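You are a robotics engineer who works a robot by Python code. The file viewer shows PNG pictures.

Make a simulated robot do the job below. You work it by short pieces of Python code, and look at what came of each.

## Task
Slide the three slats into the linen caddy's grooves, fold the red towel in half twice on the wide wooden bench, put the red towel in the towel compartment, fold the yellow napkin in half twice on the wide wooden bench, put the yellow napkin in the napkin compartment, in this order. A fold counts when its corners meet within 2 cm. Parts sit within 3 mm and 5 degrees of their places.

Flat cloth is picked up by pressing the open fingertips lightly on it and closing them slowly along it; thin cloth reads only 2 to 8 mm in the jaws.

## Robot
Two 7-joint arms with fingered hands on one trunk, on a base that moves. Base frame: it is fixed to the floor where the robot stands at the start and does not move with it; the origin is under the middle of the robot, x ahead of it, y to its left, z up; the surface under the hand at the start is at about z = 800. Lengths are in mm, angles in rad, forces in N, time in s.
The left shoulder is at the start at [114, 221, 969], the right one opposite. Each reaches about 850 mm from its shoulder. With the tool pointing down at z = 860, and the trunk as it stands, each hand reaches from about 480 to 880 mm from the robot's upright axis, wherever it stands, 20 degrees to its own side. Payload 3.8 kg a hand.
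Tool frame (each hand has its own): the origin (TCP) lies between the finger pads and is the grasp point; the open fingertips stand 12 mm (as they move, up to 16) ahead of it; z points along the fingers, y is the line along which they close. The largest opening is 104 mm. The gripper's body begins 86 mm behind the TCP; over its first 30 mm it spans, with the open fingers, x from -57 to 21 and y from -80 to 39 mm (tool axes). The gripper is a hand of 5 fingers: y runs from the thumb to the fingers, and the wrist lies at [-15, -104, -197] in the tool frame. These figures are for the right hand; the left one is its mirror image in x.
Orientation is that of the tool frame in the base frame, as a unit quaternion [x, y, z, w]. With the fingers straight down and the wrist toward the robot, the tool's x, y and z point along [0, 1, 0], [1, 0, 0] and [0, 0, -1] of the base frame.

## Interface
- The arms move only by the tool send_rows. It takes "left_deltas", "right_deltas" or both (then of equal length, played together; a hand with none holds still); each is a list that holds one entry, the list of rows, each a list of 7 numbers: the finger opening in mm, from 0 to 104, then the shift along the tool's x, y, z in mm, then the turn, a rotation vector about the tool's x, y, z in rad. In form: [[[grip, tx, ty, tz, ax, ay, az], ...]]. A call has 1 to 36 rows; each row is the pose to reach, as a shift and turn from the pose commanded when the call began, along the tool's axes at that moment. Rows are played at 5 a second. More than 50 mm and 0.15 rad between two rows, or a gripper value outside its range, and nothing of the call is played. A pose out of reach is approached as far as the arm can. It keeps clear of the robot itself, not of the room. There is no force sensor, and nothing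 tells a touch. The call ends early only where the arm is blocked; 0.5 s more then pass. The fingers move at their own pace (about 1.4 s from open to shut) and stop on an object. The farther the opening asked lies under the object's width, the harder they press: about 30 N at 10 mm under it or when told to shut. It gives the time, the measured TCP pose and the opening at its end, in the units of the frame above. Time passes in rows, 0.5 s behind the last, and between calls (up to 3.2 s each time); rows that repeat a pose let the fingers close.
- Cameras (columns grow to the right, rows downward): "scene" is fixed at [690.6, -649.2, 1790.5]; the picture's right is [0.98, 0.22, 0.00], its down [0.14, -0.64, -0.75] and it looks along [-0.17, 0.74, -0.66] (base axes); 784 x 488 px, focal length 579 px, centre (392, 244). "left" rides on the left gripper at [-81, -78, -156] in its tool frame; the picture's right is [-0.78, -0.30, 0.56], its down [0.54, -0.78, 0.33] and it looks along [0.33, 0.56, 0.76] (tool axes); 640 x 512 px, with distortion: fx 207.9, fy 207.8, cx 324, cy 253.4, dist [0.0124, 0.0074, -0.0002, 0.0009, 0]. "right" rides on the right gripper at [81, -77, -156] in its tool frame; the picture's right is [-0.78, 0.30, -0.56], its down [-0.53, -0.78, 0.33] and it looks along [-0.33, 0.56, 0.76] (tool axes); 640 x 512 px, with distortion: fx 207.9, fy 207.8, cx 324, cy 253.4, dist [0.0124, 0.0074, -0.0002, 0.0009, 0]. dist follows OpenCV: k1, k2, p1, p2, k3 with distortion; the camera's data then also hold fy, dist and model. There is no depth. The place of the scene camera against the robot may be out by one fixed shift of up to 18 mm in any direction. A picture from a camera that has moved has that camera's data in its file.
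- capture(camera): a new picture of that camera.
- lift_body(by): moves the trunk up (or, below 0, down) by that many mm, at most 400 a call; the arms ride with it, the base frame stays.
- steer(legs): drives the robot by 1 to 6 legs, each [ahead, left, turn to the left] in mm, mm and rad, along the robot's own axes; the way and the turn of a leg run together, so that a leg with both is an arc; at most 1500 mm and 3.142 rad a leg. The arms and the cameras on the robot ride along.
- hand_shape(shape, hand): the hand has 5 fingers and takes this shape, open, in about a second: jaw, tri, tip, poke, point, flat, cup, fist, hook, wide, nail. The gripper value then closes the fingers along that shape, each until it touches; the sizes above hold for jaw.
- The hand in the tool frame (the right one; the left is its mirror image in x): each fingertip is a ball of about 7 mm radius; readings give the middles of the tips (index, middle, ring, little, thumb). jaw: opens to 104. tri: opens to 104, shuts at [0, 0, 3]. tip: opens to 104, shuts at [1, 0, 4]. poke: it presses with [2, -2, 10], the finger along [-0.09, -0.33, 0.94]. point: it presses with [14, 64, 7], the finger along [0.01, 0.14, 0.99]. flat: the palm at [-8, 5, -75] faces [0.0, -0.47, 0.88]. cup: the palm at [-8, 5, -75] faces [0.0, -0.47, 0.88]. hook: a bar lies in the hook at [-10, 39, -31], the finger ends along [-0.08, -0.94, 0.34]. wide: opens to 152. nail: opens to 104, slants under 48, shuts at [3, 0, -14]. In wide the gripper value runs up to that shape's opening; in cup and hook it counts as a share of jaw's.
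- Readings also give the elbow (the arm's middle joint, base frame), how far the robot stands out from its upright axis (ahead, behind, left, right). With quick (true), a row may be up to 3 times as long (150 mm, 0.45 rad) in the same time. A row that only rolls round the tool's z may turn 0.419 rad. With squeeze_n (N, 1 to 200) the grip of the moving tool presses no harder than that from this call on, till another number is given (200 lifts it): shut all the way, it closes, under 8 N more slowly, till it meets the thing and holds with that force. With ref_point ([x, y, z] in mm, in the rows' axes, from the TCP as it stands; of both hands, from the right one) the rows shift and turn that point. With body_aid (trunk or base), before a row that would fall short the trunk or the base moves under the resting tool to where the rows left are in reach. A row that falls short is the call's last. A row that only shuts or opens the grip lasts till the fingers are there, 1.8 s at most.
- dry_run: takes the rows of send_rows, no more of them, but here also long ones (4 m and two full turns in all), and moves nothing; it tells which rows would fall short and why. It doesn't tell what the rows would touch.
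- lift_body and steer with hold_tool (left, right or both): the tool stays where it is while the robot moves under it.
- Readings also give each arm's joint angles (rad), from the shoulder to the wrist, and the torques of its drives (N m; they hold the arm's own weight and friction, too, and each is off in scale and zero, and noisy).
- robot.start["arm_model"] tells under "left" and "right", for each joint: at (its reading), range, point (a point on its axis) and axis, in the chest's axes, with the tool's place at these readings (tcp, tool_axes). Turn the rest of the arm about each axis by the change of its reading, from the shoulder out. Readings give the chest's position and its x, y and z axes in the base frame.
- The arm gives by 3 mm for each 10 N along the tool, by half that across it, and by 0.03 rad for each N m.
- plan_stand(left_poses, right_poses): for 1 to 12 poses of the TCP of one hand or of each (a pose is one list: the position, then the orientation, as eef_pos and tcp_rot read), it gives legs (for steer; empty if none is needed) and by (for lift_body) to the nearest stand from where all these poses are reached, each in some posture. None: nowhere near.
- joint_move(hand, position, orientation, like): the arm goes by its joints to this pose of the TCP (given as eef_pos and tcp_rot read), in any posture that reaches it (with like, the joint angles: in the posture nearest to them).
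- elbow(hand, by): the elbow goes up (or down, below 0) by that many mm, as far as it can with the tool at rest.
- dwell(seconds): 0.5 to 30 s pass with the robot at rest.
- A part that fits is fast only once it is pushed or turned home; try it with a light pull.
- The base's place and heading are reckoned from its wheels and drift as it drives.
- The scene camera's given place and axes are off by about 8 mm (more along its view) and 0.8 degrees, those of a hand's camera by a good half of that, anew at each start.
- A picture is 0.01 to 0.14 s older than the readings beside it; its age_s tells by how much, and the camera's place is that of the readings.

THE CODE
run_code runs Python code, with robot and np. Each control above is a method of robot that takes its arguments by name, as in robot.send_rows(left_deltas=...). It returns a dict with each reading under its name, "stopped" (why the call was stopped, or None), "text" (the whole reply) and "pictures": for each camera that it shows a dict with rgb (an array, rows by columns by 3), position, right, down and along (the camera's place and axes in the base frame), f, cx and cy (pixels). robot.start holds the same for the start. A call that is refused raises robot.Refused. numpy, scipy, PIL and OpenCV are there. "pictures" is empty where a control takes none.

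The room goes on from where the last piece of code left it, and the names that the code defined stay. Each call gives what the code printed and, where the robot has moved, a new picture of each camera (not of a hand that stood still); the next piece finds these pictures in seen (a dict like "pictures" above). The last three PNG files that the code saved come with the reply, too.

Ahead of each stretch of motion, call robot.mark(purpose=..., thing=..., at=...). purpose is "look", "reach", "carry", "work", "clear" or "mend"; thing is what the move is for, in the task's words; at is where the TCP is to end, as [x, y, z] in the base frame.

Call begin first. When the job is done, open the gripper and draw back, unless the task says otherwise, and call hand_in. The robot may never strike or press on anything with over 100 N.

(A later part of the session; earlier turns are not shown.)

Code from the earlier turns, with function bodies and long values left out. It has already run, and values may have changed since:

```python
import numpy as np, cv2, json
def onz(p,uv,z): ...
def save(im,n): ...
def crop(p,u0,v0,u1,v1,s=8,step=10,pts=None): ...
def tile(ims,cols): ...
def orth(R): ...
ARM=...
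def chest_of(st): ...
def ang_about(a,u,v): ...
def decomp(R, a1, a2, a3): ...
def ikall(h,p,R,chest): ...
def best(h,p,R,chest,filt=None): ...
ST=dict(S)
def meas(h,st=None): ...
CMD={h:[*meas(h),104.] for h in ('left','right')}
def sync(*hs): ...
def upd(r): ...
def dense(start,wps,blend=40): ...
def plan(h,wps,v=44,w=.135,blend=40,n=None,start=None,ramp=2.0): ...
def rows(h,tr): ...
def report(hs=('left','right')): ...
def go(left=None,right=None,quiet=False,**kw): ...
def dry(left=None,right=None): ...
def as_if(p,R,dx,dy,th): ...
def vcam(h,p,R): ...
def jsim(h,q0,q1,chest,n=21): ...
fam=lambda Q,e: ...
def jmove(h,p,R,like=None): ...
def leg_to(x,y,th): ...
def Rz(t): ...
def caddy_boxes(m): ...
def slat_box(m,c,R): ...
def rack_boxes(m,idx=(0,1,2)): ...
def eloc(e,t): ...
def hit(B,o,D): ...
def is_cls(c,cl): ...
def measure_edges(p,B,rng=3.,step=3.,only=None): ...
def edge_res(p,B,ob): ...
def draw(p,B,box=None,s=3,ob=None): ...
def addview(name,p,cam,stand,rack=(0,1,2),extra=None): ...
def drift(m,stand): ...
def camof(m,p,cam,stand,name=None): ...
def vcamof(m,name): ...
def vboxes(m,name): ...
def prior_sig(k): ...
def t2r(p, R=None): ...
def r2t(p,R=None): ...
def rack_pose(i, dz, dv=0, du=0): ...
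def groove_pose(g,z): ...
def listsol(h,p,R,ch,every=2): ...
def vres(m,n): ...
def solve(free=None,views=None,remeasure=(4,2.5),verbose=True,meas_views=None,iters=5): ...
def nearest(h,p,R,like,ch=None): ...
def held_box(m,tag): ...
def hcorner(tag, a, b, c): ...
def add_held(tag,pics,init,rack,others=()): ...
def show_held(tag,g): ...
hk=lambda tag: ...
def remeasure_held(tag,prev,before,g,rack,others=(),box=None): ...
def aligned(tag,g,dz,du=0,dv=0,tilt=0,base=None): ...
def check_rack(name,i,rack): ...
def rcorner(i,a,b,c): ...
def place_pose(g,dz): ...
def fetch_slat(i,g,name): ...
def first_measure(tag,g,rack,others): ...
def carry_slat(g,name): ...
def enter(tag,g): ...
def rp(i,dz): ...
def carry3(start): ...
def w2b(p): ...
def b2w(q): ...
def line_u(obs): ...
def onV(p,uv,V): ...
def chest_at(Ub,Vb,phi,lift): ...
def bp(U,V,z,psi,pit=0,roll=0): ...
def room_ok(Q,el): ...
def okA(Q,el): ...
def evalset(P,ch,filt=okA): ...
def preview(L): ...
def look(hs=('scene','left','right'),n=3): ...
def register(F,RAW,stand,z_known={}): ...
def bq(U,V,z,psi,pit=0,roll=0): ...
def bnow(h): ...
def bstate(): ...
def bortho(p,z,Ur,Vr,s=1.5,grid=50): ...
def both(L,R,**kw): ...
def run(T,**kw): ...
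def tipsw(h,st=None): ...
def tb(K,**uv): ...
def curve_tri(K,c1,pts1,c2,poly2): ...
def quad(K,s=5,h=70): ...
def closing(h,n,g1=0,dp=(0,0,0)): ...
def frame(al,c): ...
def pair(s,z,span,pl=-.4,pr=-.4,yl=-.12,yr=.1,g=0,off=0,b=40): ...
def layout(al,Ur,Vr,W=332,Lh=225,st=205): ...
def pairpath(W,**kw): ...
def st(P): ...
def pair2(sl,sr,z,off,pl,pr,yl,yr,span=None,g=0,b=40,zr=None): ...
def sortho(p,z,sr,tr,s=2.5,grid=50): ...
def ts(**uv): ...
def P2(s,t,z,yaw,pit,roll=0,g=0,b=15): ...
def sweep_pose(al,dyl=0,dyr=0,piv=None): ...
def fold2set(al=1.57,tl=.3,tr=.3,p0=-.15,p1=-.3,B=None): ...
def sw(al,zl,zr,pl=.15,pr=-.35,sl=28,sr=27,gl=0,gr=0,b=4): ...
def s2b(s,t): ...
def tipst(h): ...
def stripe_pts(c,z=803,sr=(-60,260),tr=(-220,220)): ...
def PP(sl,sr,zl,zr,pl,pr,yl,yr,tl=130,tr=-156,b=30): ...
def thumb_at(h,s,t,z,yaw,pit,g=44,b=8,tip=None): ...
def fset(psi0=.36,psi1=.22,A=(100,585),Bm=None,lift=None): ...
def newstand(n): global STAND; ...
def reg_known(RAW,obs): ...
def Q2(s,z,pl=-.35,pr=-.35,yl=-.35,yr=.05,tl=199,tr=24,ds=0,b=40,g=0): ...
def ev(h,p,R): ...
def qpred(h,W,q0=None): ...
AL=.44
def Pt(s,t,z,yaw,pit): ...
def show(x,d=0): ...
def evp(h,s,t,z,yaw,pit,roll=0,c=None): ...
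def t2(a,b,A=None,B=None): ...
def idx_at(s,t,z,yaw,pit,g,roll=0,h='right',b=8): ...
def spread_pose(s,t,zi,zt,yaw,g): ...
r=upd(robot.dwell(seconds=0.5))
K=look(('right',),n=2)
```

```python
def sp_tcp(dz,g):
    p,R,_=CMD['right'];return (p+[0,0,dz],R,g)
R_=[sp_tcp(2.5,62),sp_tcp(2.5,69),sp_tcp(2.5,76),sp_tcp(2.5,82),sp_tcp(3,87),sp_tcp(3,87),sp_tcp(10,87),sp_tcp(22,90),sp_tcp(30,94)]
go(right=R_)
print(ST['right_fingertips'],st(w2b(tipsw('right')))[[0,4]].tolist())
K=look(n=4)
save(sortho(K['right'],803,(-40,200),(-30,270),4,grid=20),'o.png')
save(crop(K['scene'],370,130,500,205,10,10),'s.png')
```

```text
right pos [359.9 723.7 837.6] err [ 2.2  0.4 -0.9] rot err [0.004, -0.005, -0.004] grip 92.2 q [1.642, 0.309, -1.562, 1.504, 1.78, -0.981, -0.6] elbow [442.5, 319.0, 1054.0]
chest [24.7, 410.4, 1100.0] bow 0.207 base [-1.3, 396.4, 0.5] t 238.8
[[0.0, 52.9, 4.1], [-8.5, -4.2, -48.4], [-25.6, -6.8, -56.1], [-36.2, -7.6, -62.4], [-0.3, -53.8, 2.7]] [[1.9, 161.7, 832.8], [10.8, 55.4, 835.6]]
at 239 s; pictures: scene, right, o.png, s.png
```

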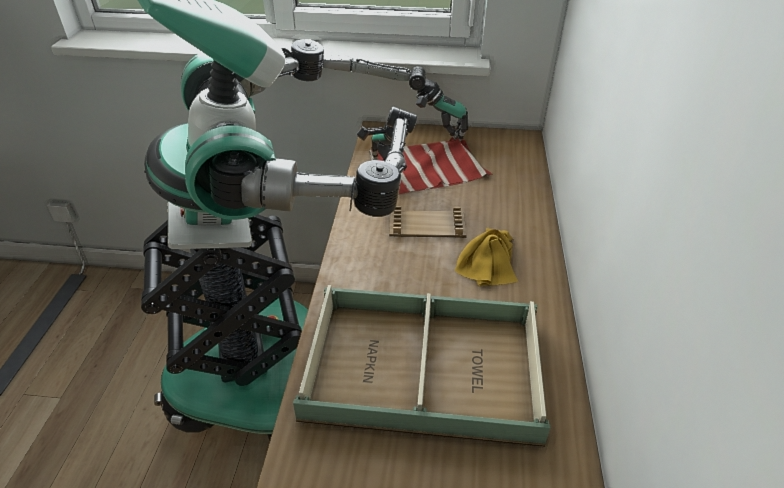

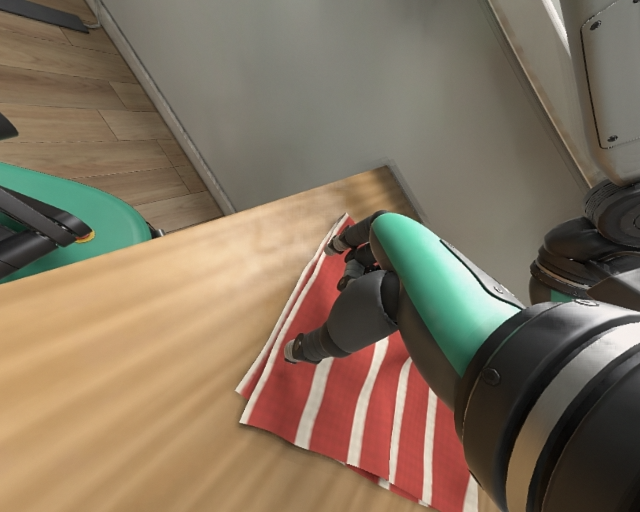

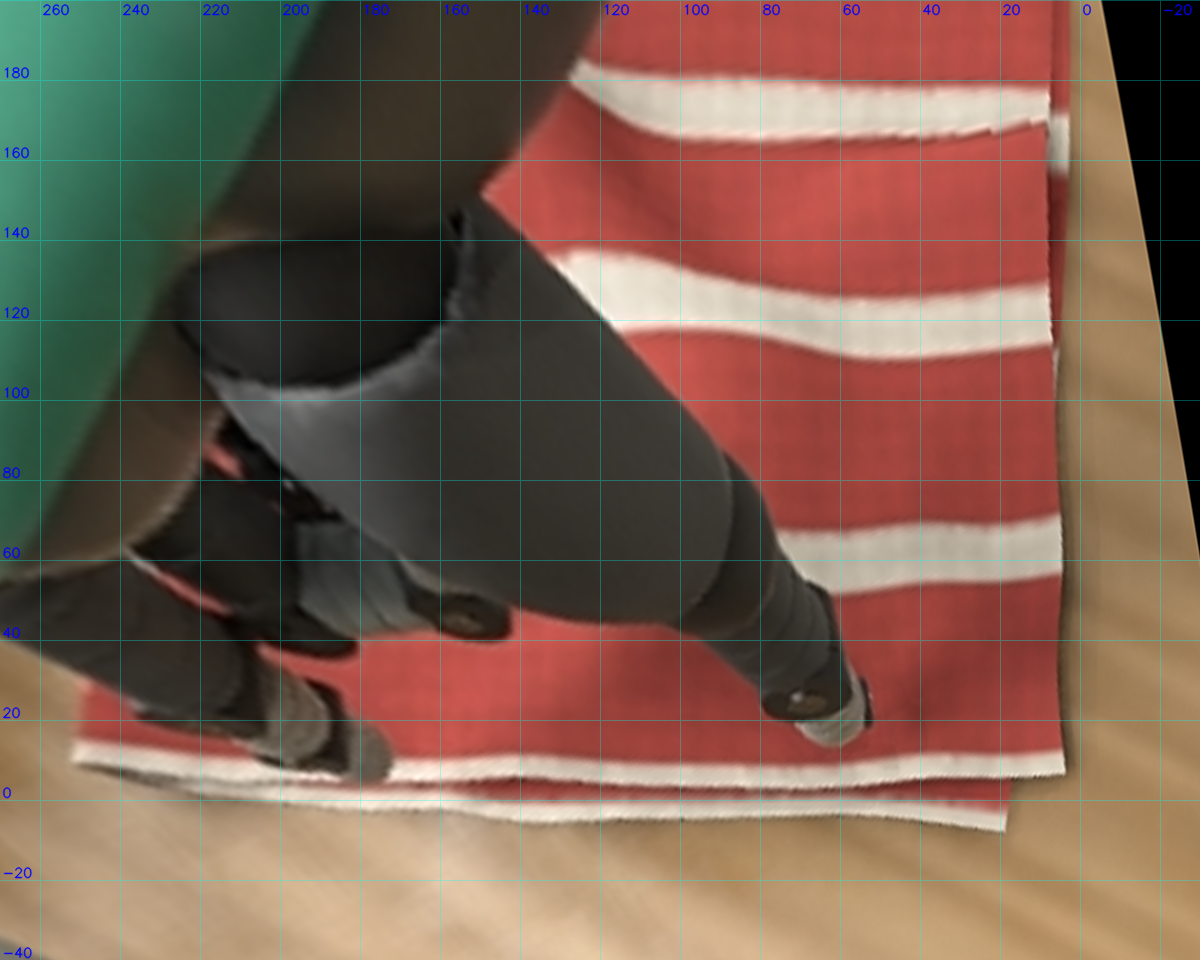

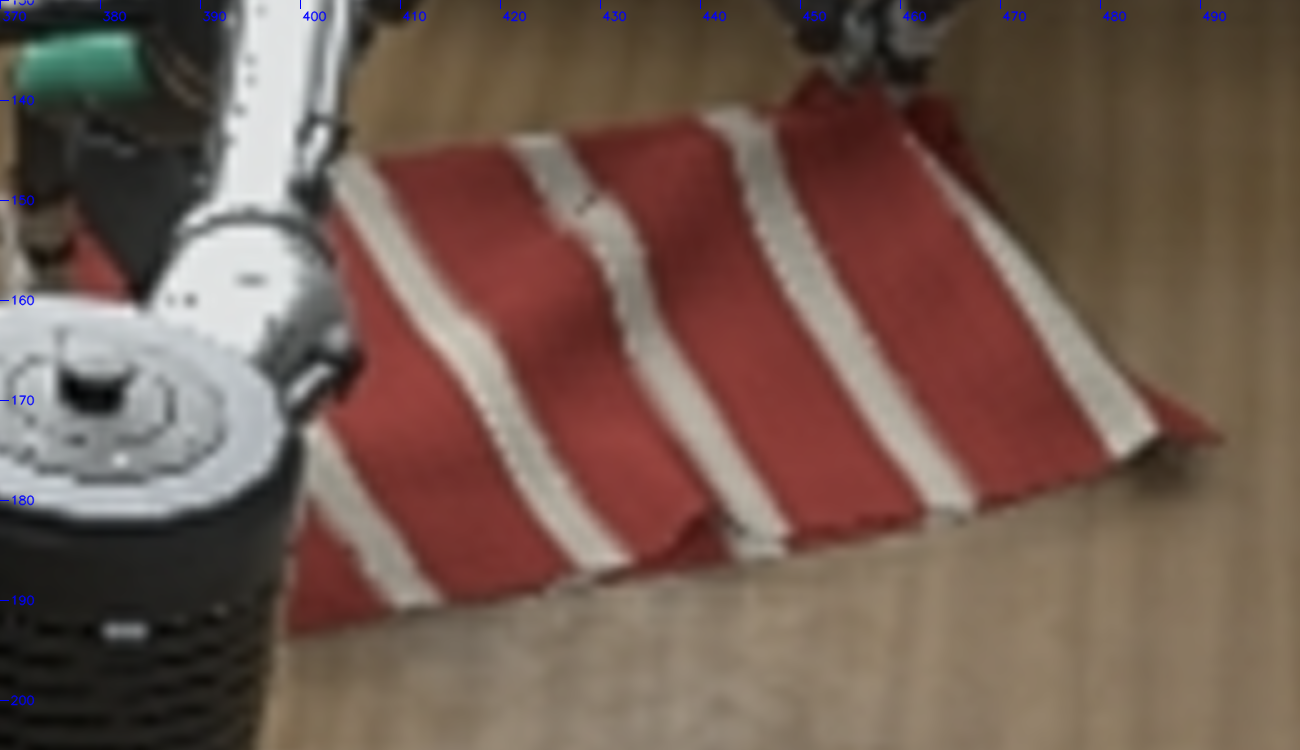

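```python
def thumb_pose(s,t,zt,zi,yaw,g):
    f=(g-60)/44;ti=np.array([-.2,38+21*f,4.2]);tt=np.array([.3,-38.3-21.4*f,2.4])
    pit=((zt-zi)-(ti[2]-tt[2]))/(ti[1]-tt[1])
    p,R=bq(*s2b(s,t),zt,AL+yaw,pit);return (p-R@tt,R,g)
S1=(-1.5,29)
G=thumb_pose(*S1,820,824,1.16,44)
robot.mark(purpose='mend',thing='red towel',at=[float(x) for x in thumb_pose(*S1,805.5,809.5,1.16,44)[0]])
R_=plan('right',[(*thumb_pose(*S1,830,833,1.2,46),12),(*G,5)],v=14,w=.09)
print(len(R_));run(dict(right=R_))
K=look(('right',),n=4)
print(ST['right_fingertips'],st(w2b(tipsw('right')))[[0,4]].tolist())
save(sortho(K['right'],803,(-40,200),(-30,270),4,grid=20),'o.png')
```

```text
8
right pos [391.9 680.7 825.4] err [ 1.  -0.4  0.1] rot err [0.003, -0.004, 0.001] grip 43.5 q [1.649, 0.597, -1.665, 1.841, 1.354, -0.698, 0.098] elbow [455.8, 236.9, 1060.5]
chest [22.7, 410.4, 1101.5] bow 0.204 base [-1.3, 396.4, 0.5] t 240.8
[[-0.5, 28.3, 3.8], [-9.5, -4.0, -47.3], [-25.4, -7.0, -55.9], [-37.4, -8.1, -61.9], [-0.1, -30.4, 2.6]] [[23.3, 81.7, 824.4], [-0.4, 28.1, 819.8]]
at 241 s; pictures: scene, right, o.png
```

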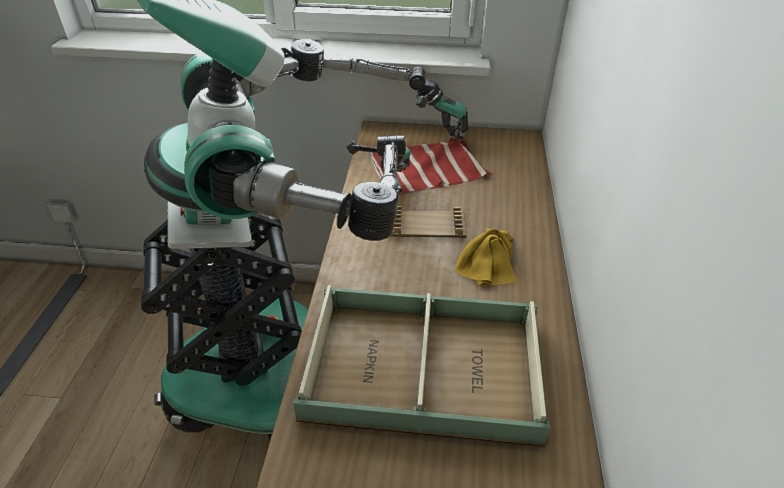

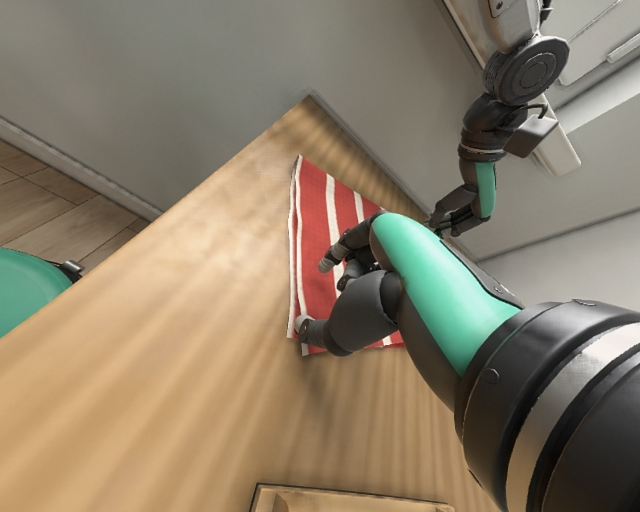

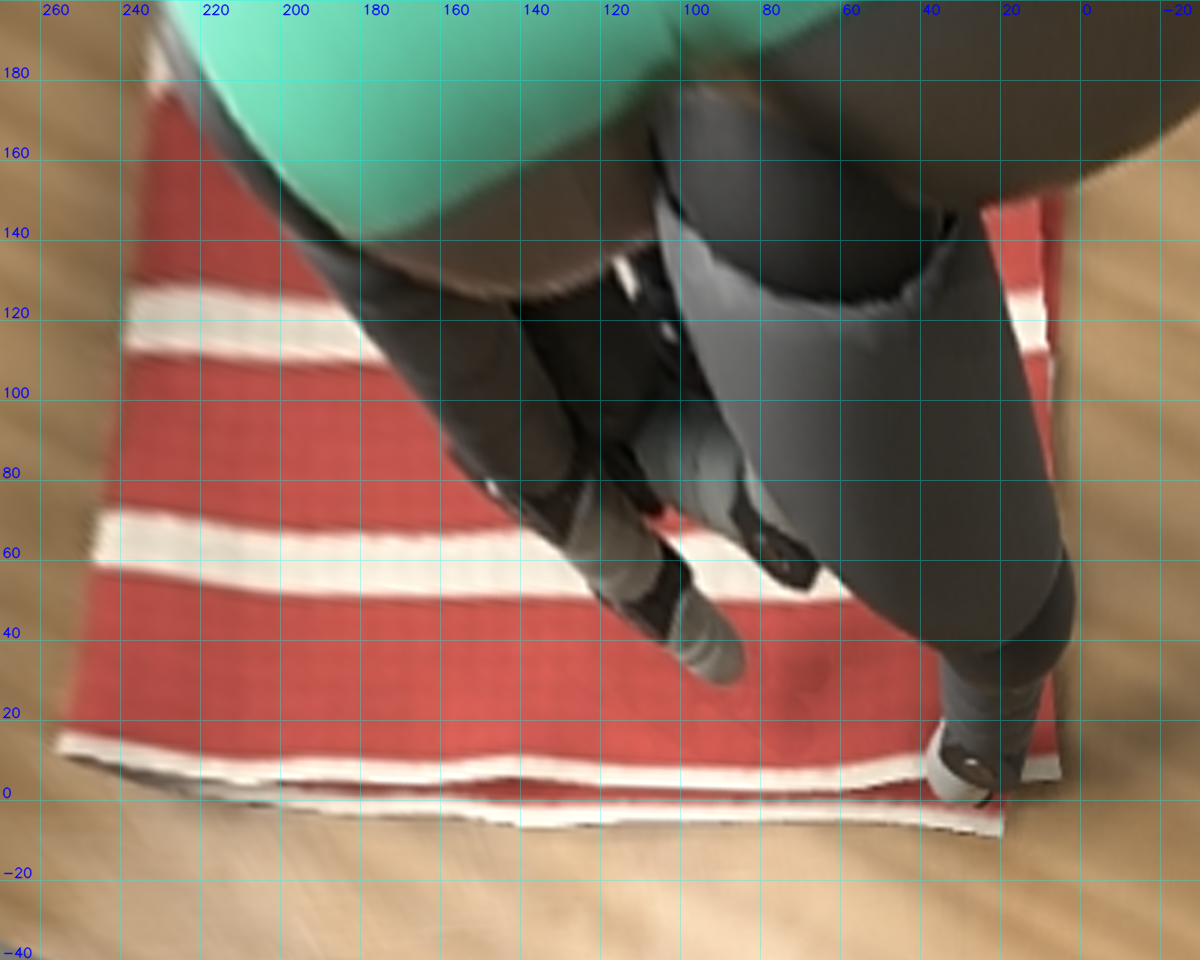

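```python
S1=(-.5,29)
R_=plan('right',[(*thumb_pose(*S1,805.5,809.5,1.16,44),5)],n=4,ramp=1.2)
R_+=[R_[-1]]+[thumb_pose(*S1,805.5,809.5,1.16+.18*(i+1)/4,g) for i,g in enumerate((47.5,51,54.5,58))]
go(right=R_)
print(ST['right_fingertips'],st(w2b(tipsw('right')))[[0,4]].tolist())
K=look(('right',),n=3)
save(sortho(K['right'],803,(-40,200),(-30,270),4,grid=20),'o.png')
```

```text
right pos [384.9 688.6 815.1] err [0.5 1.6 4.3] rot err [-0.002, -0.006, -0.004] grip 58.4 q [1.613, 0.536, -1.637, 1.737, 1.557, -0.737, -0.234] elbow [453.1, 256.9, 1048.9]
chest [22.4, 410.3, 1101.6] bow 0.203 base [-1.3, 396.5, 0.5] t 243.0
[[0.4, 36.3, 5.1], [-9.5, -4.0, -47.3], [-25.4, -7.0, -55.9], [-37.4, -8.1, -61.9], [-0.5, -38.8, 2.7]] [[17.7, 101.8, 812.7], [1.1, 28.5, 809.5]]
at 243 s; pictures: scene, right, o.png
```

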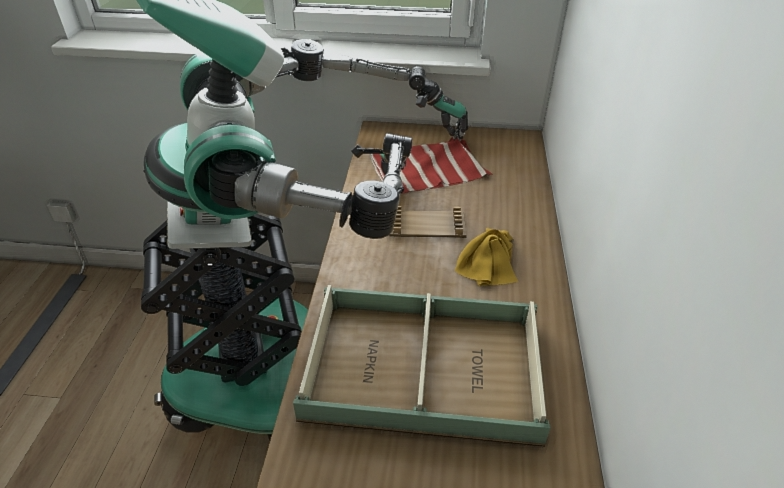

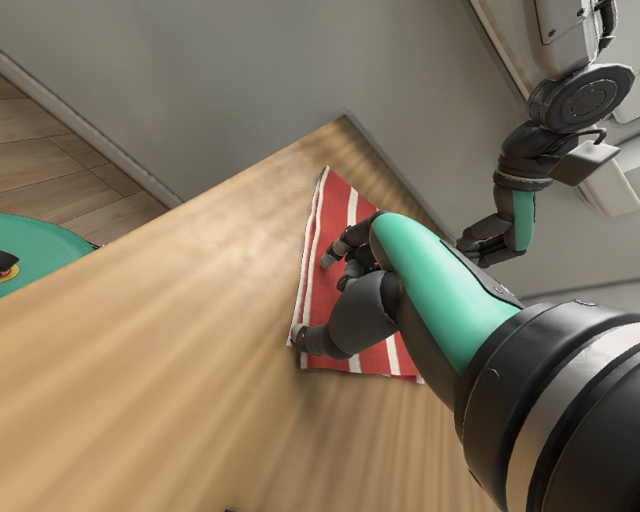

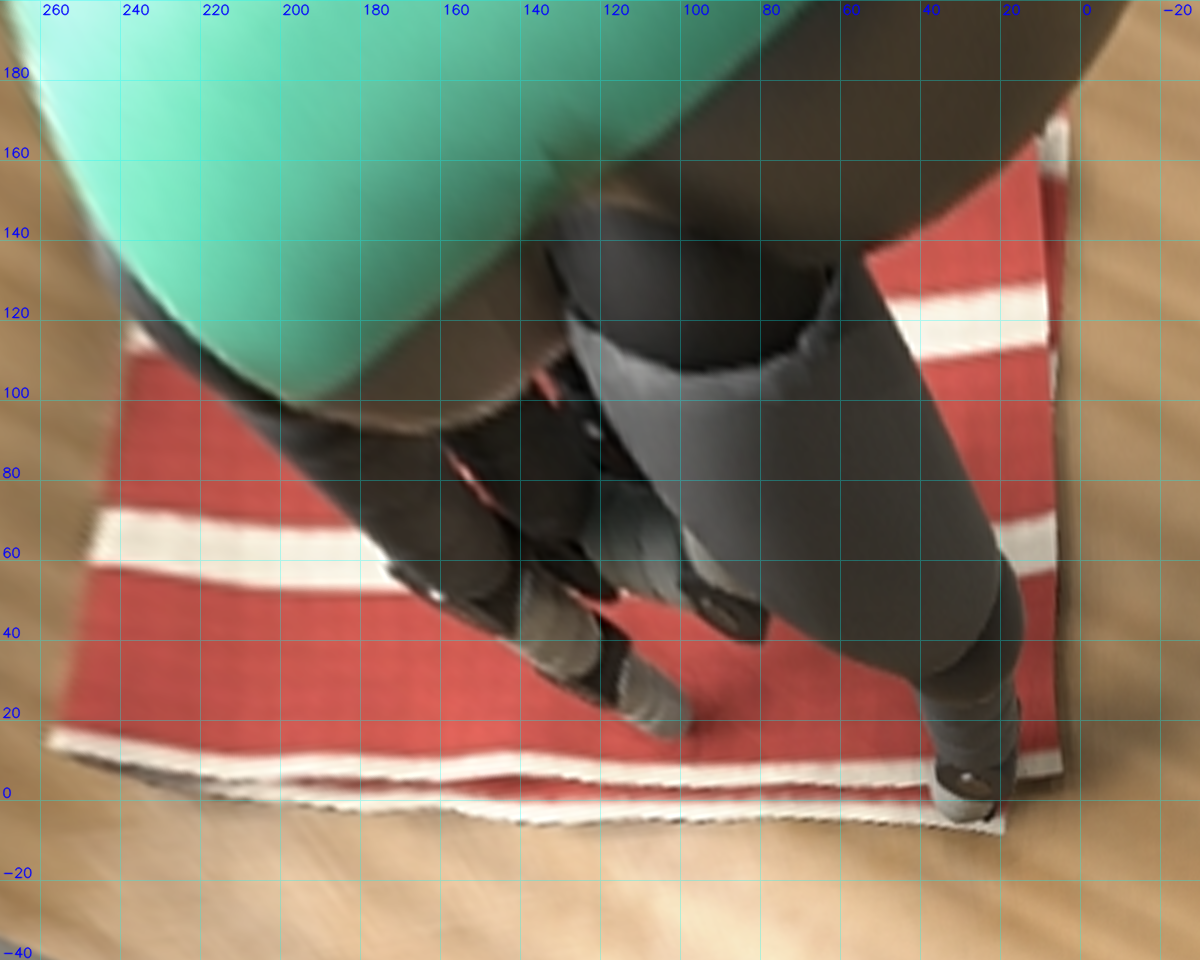

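```python
S1=(-1.5,29)
R_=[thumb_pose(*S1,806,807,1.34,58),thumb_pose(*S1,806,805.5,1.34,58),thumb_pose(*S1,806,805.5,1.34,58)]
R_+=[thumb_pose(*S1,806,805.5,1.34+.1*(i+1)/4,g) for i,g in enumerate((61.5,65,68.5,72))]
go(right=R_)
print(ST['right_fingertips'],st(w2b(tipsw('right')))[[0,4]].tolist())
K=look(('right',),n=3)
save(sortho(K['right'],803,(-40,200),(-30,270),4,grid=20),'o.png')
```

```text
right pos [377.6 692.8 812. ] err [0.4 1.1 2.9] rot err [0.003, -0.008, -0.004] grip 75.3 q [1.632, 0.468, -1.644, 1.672, 1.632, -0.813, -0.349] elbow [452.1, 271.6, 1053.0]
chest [22.7, 410.5, 1101.1] bow 0.204 base [-1.3, 396.4, 0.5] t 244.9
[[-0.2, 45.6, 4.2], [-9.5, -4.0, -47.3], [-25.4, -7.0, -55.9], [-37.4, -8.1, -61.9], [-0.3, -47.7, 3.0]] [[11.8, 118.7, 808.5], [-0.6, 26.2, 808.3]]
at 245 s; pictures: scene, right, o.png
```

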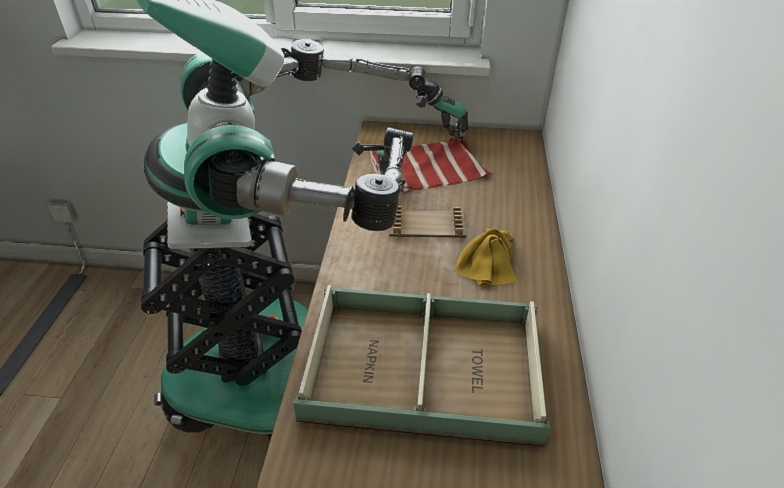

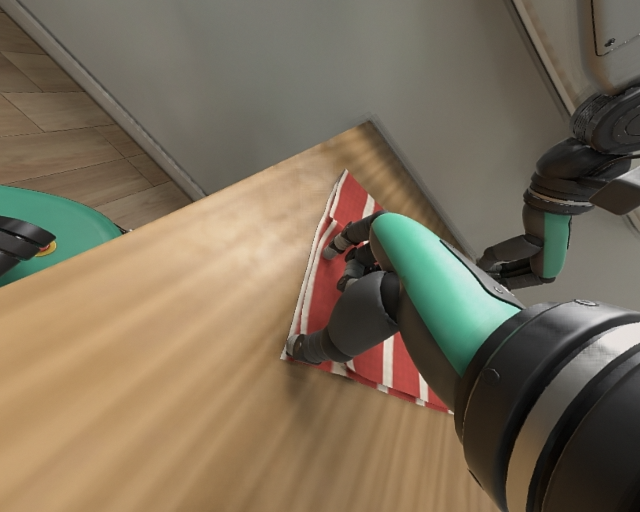

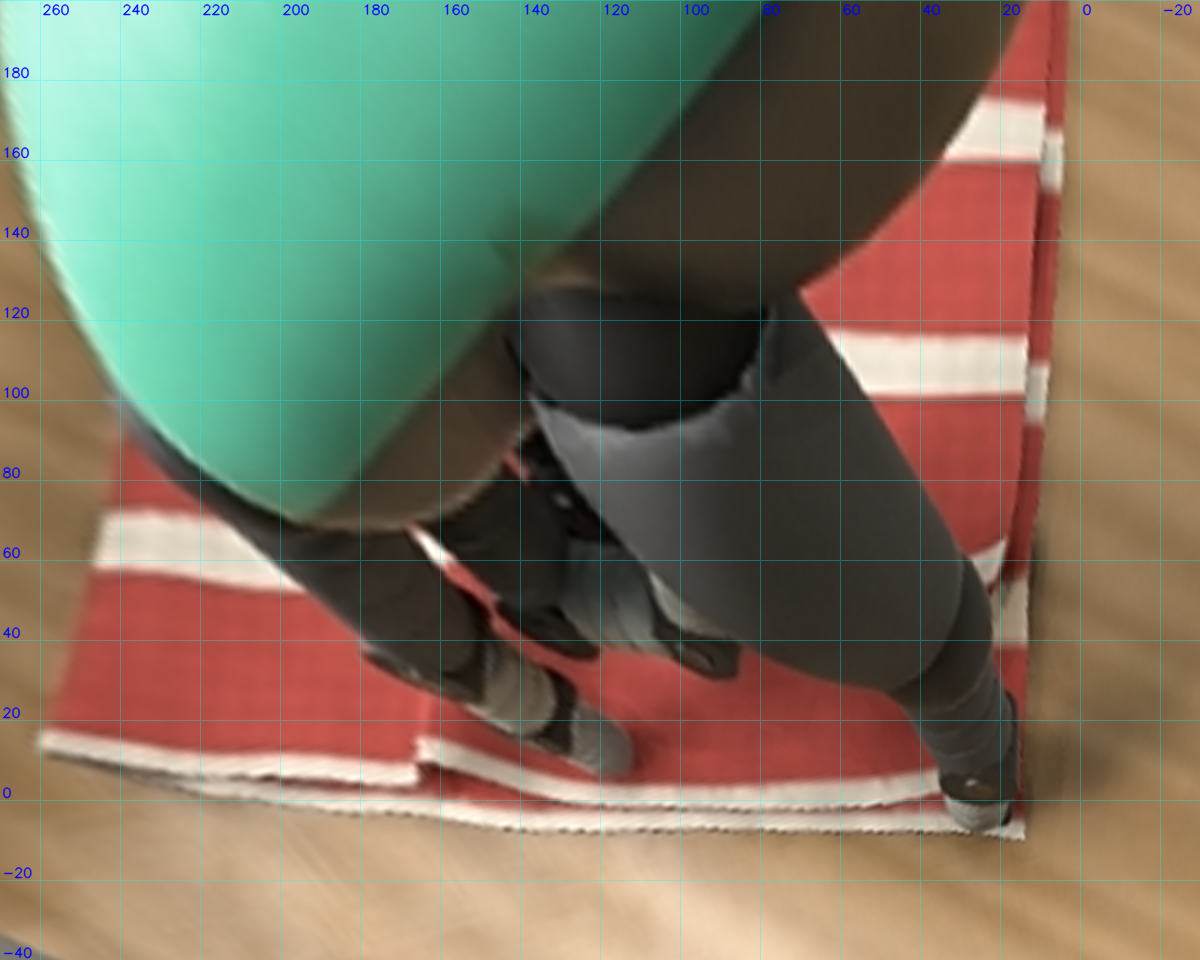

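```python
K=look(('right',),n=1);save(sortho(K['right'],803,(-40,200),(-30,270),3,grid=20),'a.png')
V2=P2(45,40,872,.75,-.05,g=76)
robot.mark(purpose='mend',thing='red towel',at=[float(x) for x in V2[0]])
R_=[sp_tcp(7,76),sp_tcp(17,76)]
R_+=plan('right',[(*sp_tcp(38,76),15),V2],start=R_[-1],v=26,w=.12,ramp=1.5)
go(right=R_)
K=look(n=4)
save(sortho(K['right'],803,(-40,200),(-30,270),4,grid=20),'o.png')
save(crop(K['scene'],370,130,500,205,10,10),'s.png')
```

```text
right pos [430.3 685.  871.1] err [ 1.6  0.5 -0.9] rot err [0.002, -0.005, -0.002] grip 75.8 q [1.812, 0.569, -1.686, 1.869, 1.141, -0.885, 0.689] elbow [458.1, 244.2, 1095.5]
chest [24.3, 411.0, 1099.1] bow 0.207 base [-1.3, 396.4, 0.5] t 247.3
at 247 s; pictures: scene, right, a.png, o.png, s.png
```

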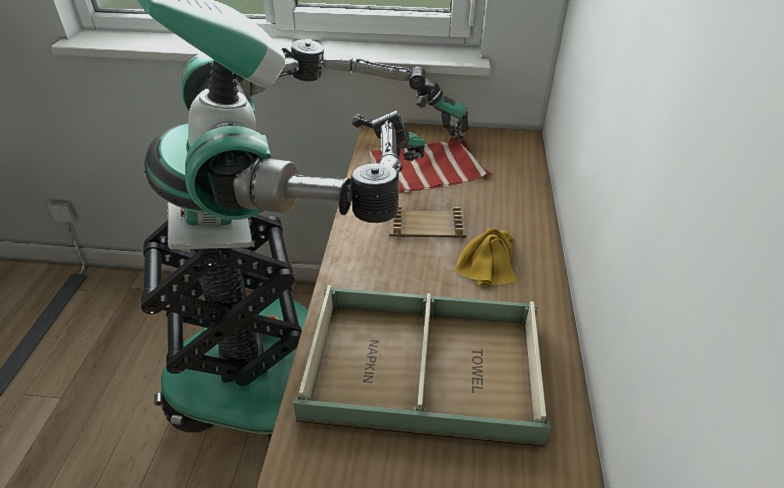

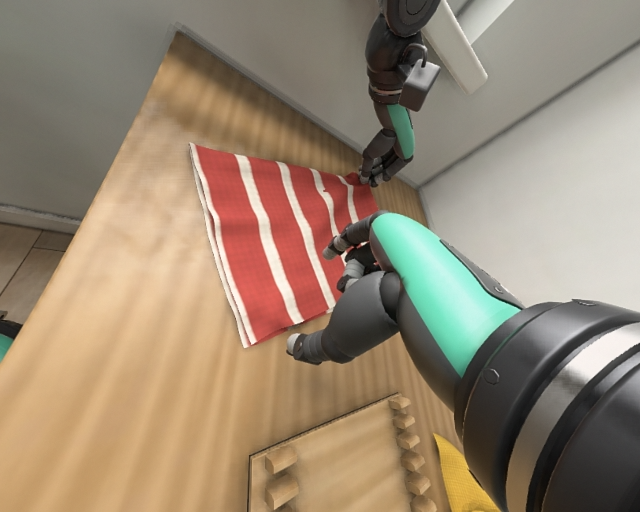

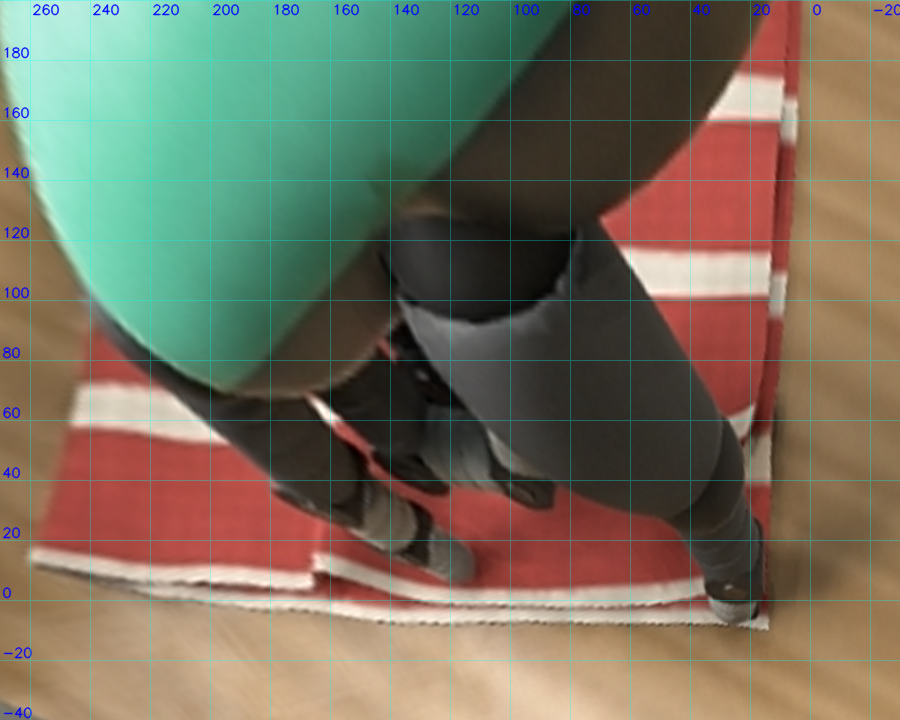

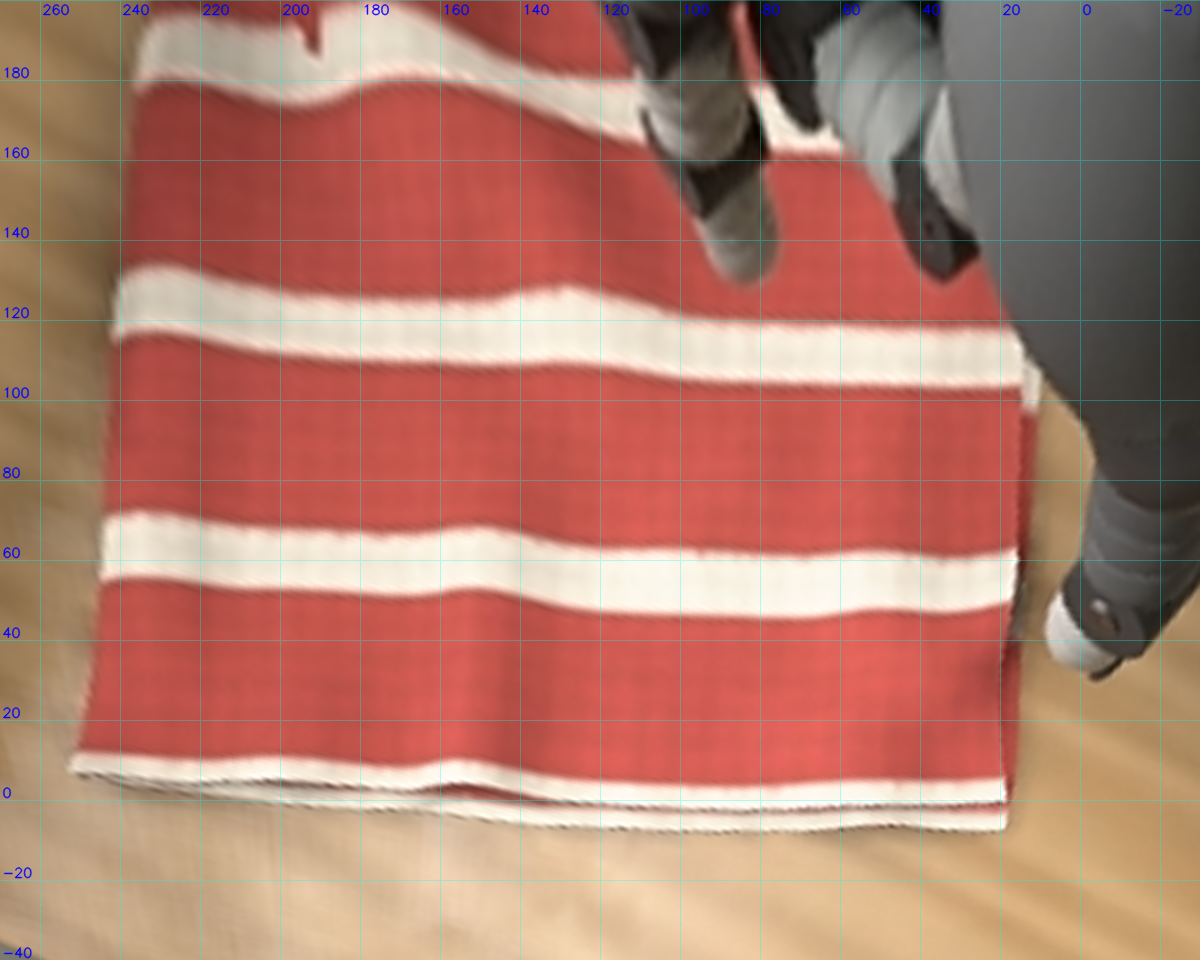

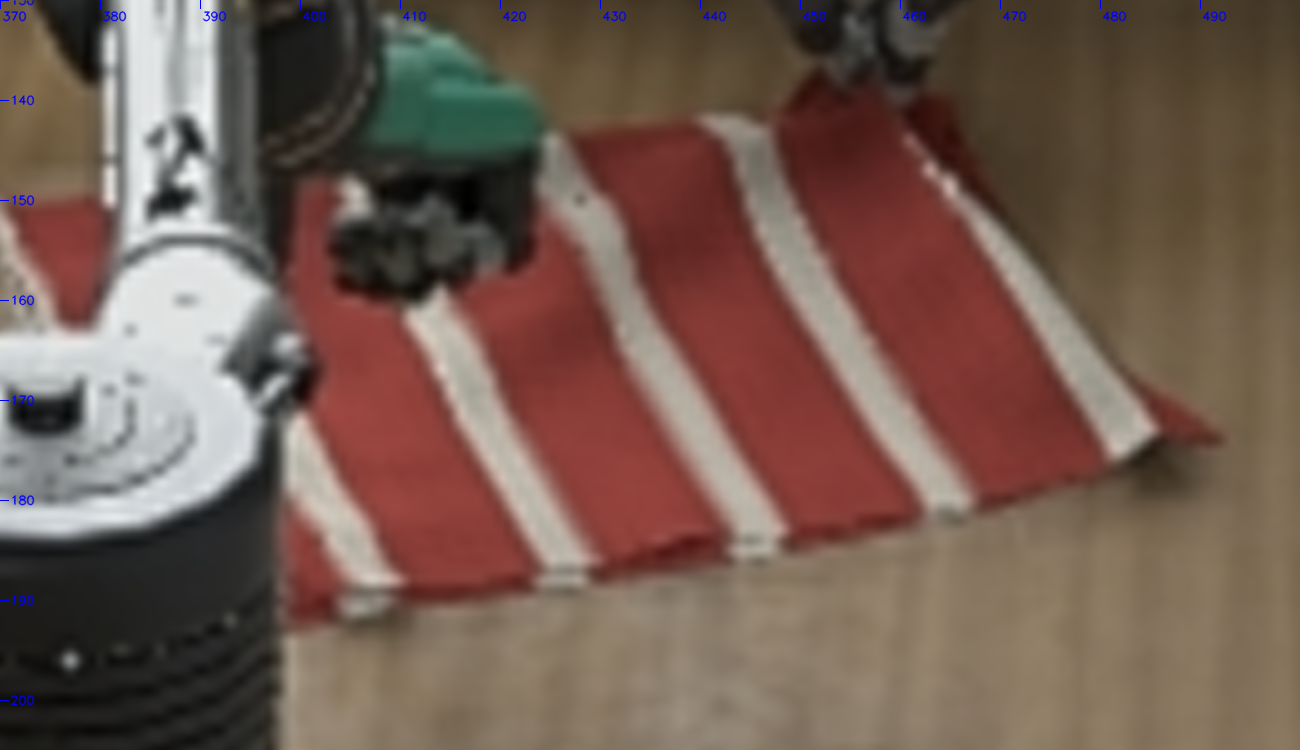

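```python
save(tile([crop(K['left'],400,100,520,200,8,10),crop(K['scene'],465,160,500,185,26,5)],2),'l.png')
ch=chest_of(ST)
for pit in (-.3,-.5,-.7):
    print(pit,'R',[evp('right',62,38,826,y,pit) for y in (0,.2,.4)])
    print(pit,'L',[evp('left',62,212,826,y,pit) for y in (-.3,-.45,-.6,-.8)])
W=[Q2(262,868,-.2,-.2,-.45,.2,204,28),Q2(170,905,-.35,-.35,-.45,.2,207,32),Q2(85,850,-.5,-.5,-.45,.2,211,37),Q2(62,826,-.5,-.5,-.45,.2,212,38)]
for x in qpred('left',plan('left',[w[0] for w in W],v=25))[::2]:print(x)
```

```text
-0.3 R [(0.6, [150.0, 269.0, 1101.0]), (0.55, [154.0, 239.0, 1102.0]), (0.53, [155.0, 211.0, 1099.0])]
-0.3 L [(0.3, [-365.0, 860.0, 928.0]), (0.35, [-369.0, 864.0, 937.0]), (0.42, [-259.0, 665.0, 806.0]), (0.52, [-287.0, 736.0, 822.0])]
-0.5 R [(0.52, [78.0, 228.0, 893.0]), (0.49, [154.0, 236.0, 1080.0]), (0.47, [155.0, 210.0, 1098.0])]
-0.5 L [(-1.0, None), (-1.0, None), (0.15, [-233.0, 591.0, 810.0]), (0.43, [-262.0, 663.0, 805.0])]
-0.7 R [(0.53, [87.0, 220.0, 902.0]), (0.49, [152.0, 234.0, 1051.0]), (0.46, [152.0, 194.0, 1051.0])]
-0.7 L [(-1.0, None), (-1.0, None), (0.01, [-221.0, 557.0, 820.0]), (0.28, [-252.0, 626.0, 804.0])]
(array([ 1.73,  0.66, -1.72,  1.05,  1.65, -0.62, -0.04]), array([-145.,  862., 1074.]))
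(array([ 1.74,  0.82, -1.66,  1.3 ,  1.48, -0.6 ,  0.13]), array([-185.,  886., 1080.]))
(array([ 1.68,  1.01, -1.57,  1.6 ,  1.25, -0.59,  0.33]), array([-237.,  905., 1074.]))
(array([ 1.6 ,  1.18, -1.51,  1.86,  1.03, -0.54,  0.53]), array([-289.,  913., 1068.]))
(array([ 1.43,  1.32, -1.45,  2.04,  0.7 , -0.45,  0.8 ]), array([-331.,  913., 1060.]))
(array([ 0.97,  1.4 , -1.12,  2.16,  0.31, -0.39,  1.07]), array([-368.,  906., 1046.]))
(array([ 0.68,  1.41, -0.89,  2.19,  0.19, -0.38,  1.14]), array([-380.,  902., 1038.]))
at 247 s; pictures: l.png
```

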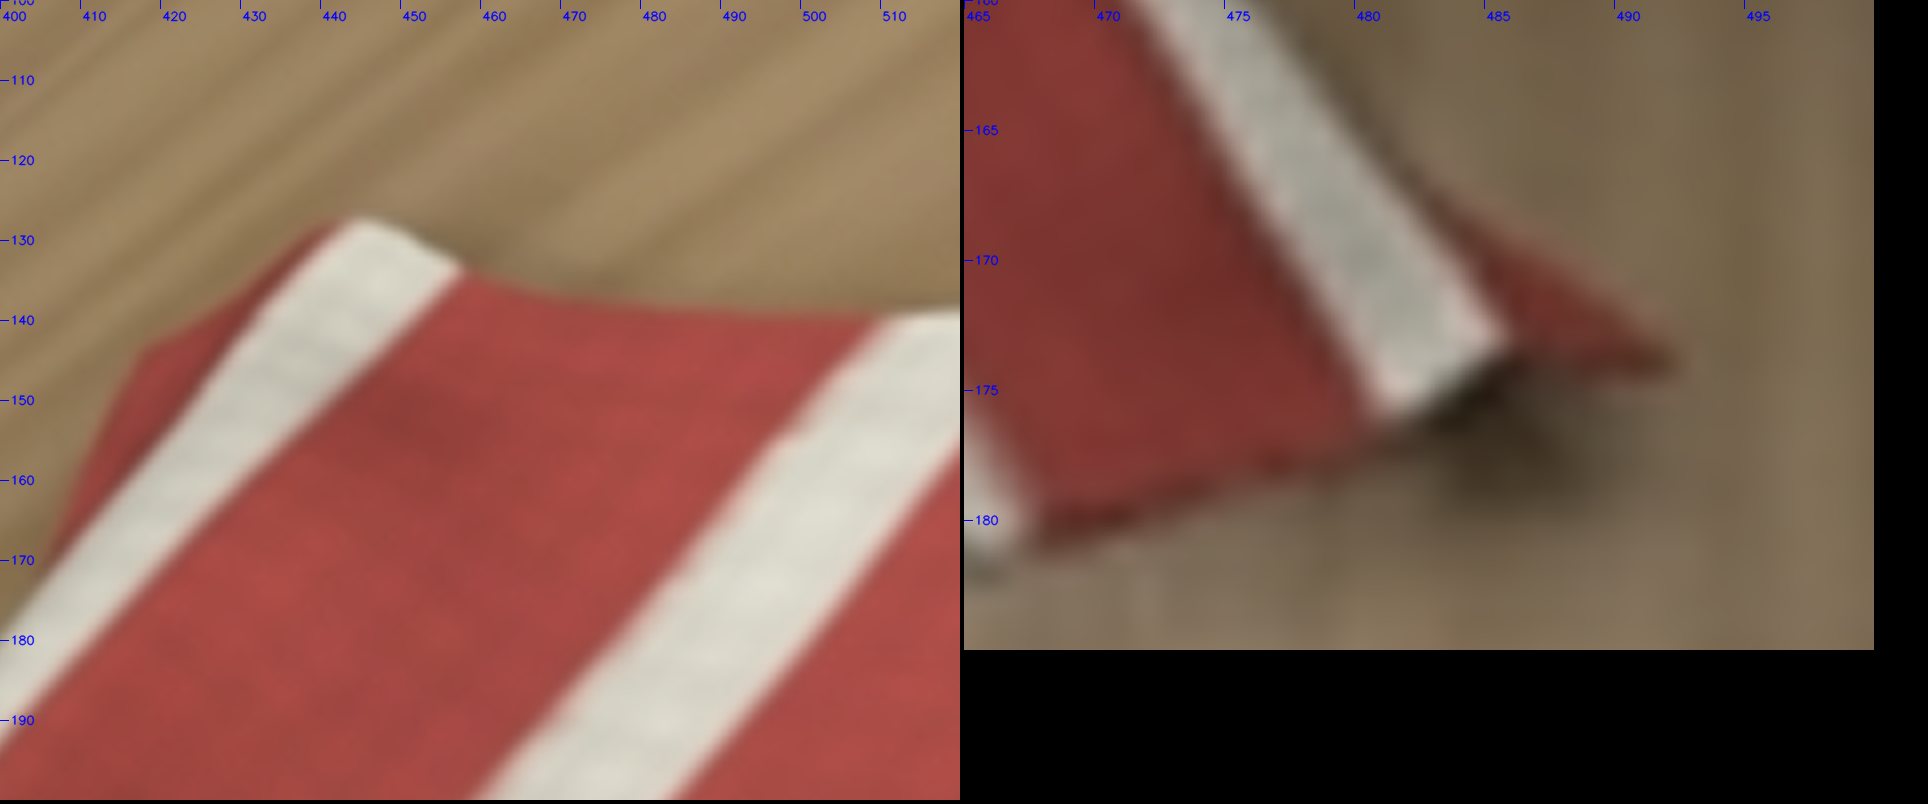

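```python
print('ridge',ts(left=(445,127.5),scene=(486,173)),'stripe',ts(left=(458,133.5),scene=(481,176.3)),'tip',ts(left=(418,144),scene=(492.5,174)))
print(st(w2b(onz(K['scene'],(492.5,174),803))),st(w2b(onz(K['scene'],(466,181.5),803))),st(w2b(onz(K['left'],(520,139.5),804))))
```

```text
ridge ([290.8, 7.2, 815.6], np.float64(0.2)) stripe ([277.5, 7.8, 807.9], np.float64(1.9)) tip ([318.6, 15.3, 801.7], np.float64(1.0))
[316.   12.4 803. ] [225.7   2.6 803. ] [230.6   9.3 804. ]
at 247 s; pictures: none, as the robot has not moved
```

```python
def track(h,W,c,q0):
    q=np.array(q0,float);out=[]
    for p,R in W:
        try: q,el=nearest(h,p,R,q,c)
        except Exception: out.append(None);continue
        lo,hi=ARM[h]['rng'].T;out.append((round(float(np.minimum(q-lo,hi-q).min()),2),round(float(q[3]),2),round(float(q[1]),2),w2b(el).round().astype(int).tolist()))
    return out
WL=[Pt(276,202,830,-.45,-.12),Pt(170,207,905,-.5,-.35),Pt(110,210,880,-.5,-.4),Pt(62,212,826,-.55,-.45),Pt(30,205,810,-.42,0)]
WR=[Pt(288,27,810,.2,0),Pt(170,32,905,.2,-.35),Pt(62,38,826,.2,-.45),Pt(30,45,810,.1,0)]
for U,V,phi,lf in ((-290,388,.4,100),(-290,388,.4,200),(-290,388,.4,160),(-290,388,.6,100),(-290,340,.55,100),(-310,330,.4,100),(-290,388,.6,180)):
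    c=chest_at(U,V,phi,lf);print('--',U,V,phi,lf)
    print(' L',track('left',WL,c,ST['left_joint angles']))
    print(' R',track('right',WR,c,[1.78,0.07,-1.96,.9,1.03,-.61,1.06]))
```

```text
-- -290 388 0.4 100
 L [(0.91, 0.97, 0.62, [-140, 850, 1066]), (0.75, 1.76, 1.14, [-279, 908, 1087]), (0.5, 2.02, 1.32, [-332, 910, 1086]), (0.4, 2.12, 1.43, [-367, 905, 1072]), (0.39, 2.13, 1.27, [-317, 910, 1083])]
 R [None, (0.65, 1.61, 0.34, [142, 252, 1140]), (0.53, 1.98, 0.39, [148, 240, 1098]), (0.68, 1.83, 0.33, [145, 259, 1100])]
-- -290 388 0.4 200
 L [None, (0.92, 1.41, 0.92, [-267, 870, 1156]), (0.85, 1.66, 1.07, [-329, 876, 1121]), (0.81, 1.71, 1.11, [-365, 867, 1092]), (0.75, 1.76, 1.02, [-329, 865, 1094])]
 R [None, (0.57, 1.24, 0.19, [90, 276, 1185]), (0.51, 1.58, 0.29, [89, 243, 1131]), (0.63, 1.47, 0.22, [86, 265, 1140])]
-- -290 388 0.4 160
 L [(0.39, 0.42, 0.32, [-114, 773, 1090]), (0.94, 1.57, 1.01, [-279, 885, 1101]), (0.69, 1.82, 1.18, [-333, 891, 1097]), (0.63, 1.89, 1.23, [-370, 883, 1073]), (0.59, 1.92, 1.12, [-329, 883, 1070])]
 R [None, (0.66, 1.41, 0.28, [116, 260, 1158]), (0.6, 1.76, 0.37, [113, 230, 1098]), (0.7, 1.64, 0.3, [111, 254, 1104])]
-- -290 388 0.6 100
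 L [(0.33, 0.37, 0.08, [-119, 767, 1054]), (0.96, 1.56, 0.79, [-282, 887, 1059]), (0.67, 1.84, 0.98, [-341, 894, 1036]), (0.55, 1.96, 1.1, [-385, 890, 1019]), (0.56, 1.95, 0.94, [-332, 892, 1030])]
 R [(0.62, 0.72, 0.21, [147, 378, 1067]), (0.69, 1.82, 0.7, [182, 243, 1086]), (0.37, 2.15, 0.74, [175, 226, 1033]), (0.5, 2.02, 0.64, [178, 257, 1045])]
-- -290 340 0.55 100
 L [None, (0.89, 1.47, 0.88, [-281, 847, 1089]), (0.75, 1.76, 1.09, [-342, 855, 1071]), (0.63, 1.88, 1.21, [-381, 851, 1054]), (0.62, 1.9, 1.07, [-338, 854, 1065])]
 R [None, (0.67, 1.59, 0.42, [164, 250, 1132]), (0.56, 1.94, 0.44, [168, 244, 1091]), (0.72, 1.79, 0.38, [164, 262, 1091])]
-- -310 330 0.4 100
 L [None, (1.0, 1.52, 1.08, [-282, 847, 1079]), (0.72, 1.8, 1.28, [-341, 852, 1075]), (0.6, 1.91, 1.39, [-379, 847, 1061]), (0.58, 1.93, 1.27, [-337, 851, 1070])]
 R [None, (0.54, 1.29, 0.14, [108, 254, 1130]), (0.58, 1.73, 0.23, [119, 227, 1090]), (0.57, 1.55, 0.16, [113, 248, 1078])]
-- -290 388 0.6 180
 L [None, (0.89, 1.25, 0.63, [-272, 847, 1138]), (0.97, 1.55, 0.82, [-333, 861, 1109]), (0.89, 1.63, 0.91, [-371, 858, 1081]), (0.85, 1.66, 0.8, [-329, 858, 1100])]
 R [None, (0.61, 1.56, 0.54, [146, 265, 1177]), (0.52, 1.84, 0.57, [141, 251, 1124]), (0.62, 1.74, 0.5, [141, 275, 1143])]
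at 247 s; pictures: none, as the robot has not moved
```

```python
for lf in (100,70,40):
    c=chest_at(-290,388,.4,lf);print('lift',lf,'left',track('left',WL[:1],c,ST['left_joint angles']))
    for pit in (0,-.06,-.12):
        print(' ',pit,[track('right',[Pt(286,27,811,y,pit)],c,[1.78,0.07,-1.96,.9,1.03,-.61,1.06])[0] for y in (.1,.25,.4)])
print(chest_at(-290,388,.4,100)[0],r2t(*chest_of(ST))[0])
print(track('right',[Pt(286,27,811,.2,0)],r2t(*chest_of(ST)),[1.78,0.07,-1.96,.9,1.03,-.61,1.06]))
```

```text
lift 100 left [(0.91, 0.97, 0.62, [-140, 850, 1066])]
  0 [None, None, None]
  -0.06 [None, None, None]
  -0.12 [None, None, None]
lift 70 left [(0.95, 1.11, 0.7, [-145, 869, 1043])]
  0 [None, None, None]
  -0.06 [(0.24, 0.45, -0.16, [101, 394, 1038]), (0.28, 0.47, -0.12, [107, 385, 1035]), (0.28, 0.4, -0.12, [106, 386, 1030])]
  -0.12 [(0.33, 0.64, -0.07, [116, 373, 1043]), (0.37, 0.65, -0.03, [122, 363, 1043]), (0.39, 0.61, -0.01, [124, 358, 1035])]
lift 40 left [(0.9, 1.21, 0.76, [-147, 884, 1028])]
  0 [(0.29, 0.54, -0.12, [121, 390, 1020]), (0.32, 0.54, -0.09, [126, 383, 1020]), (0.32, 0.5, -0.08, [127, 382, 1015])]
  -0.06 [(0.36, 0.7, -0.04, [134, 371, 1029]), (0.4, 0.71, 0.0, [139, 361, 1022]), (0.42, 0.68, 0.02, [141, 357, 1014])]
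  -0.12 [(0.42, 0.82, 0.02, [141, 356, 1032]), (0.46, 0.84, 0.05, [147, 346, 1032]), (0.48, 0.81, 0.08, [150, 339, 1022])]
[  24.25  403.37 1101.23] [  28.83  409.01 1099.1 ]
[None]
at 247 s; pictures: none, as the robot has not moved
```

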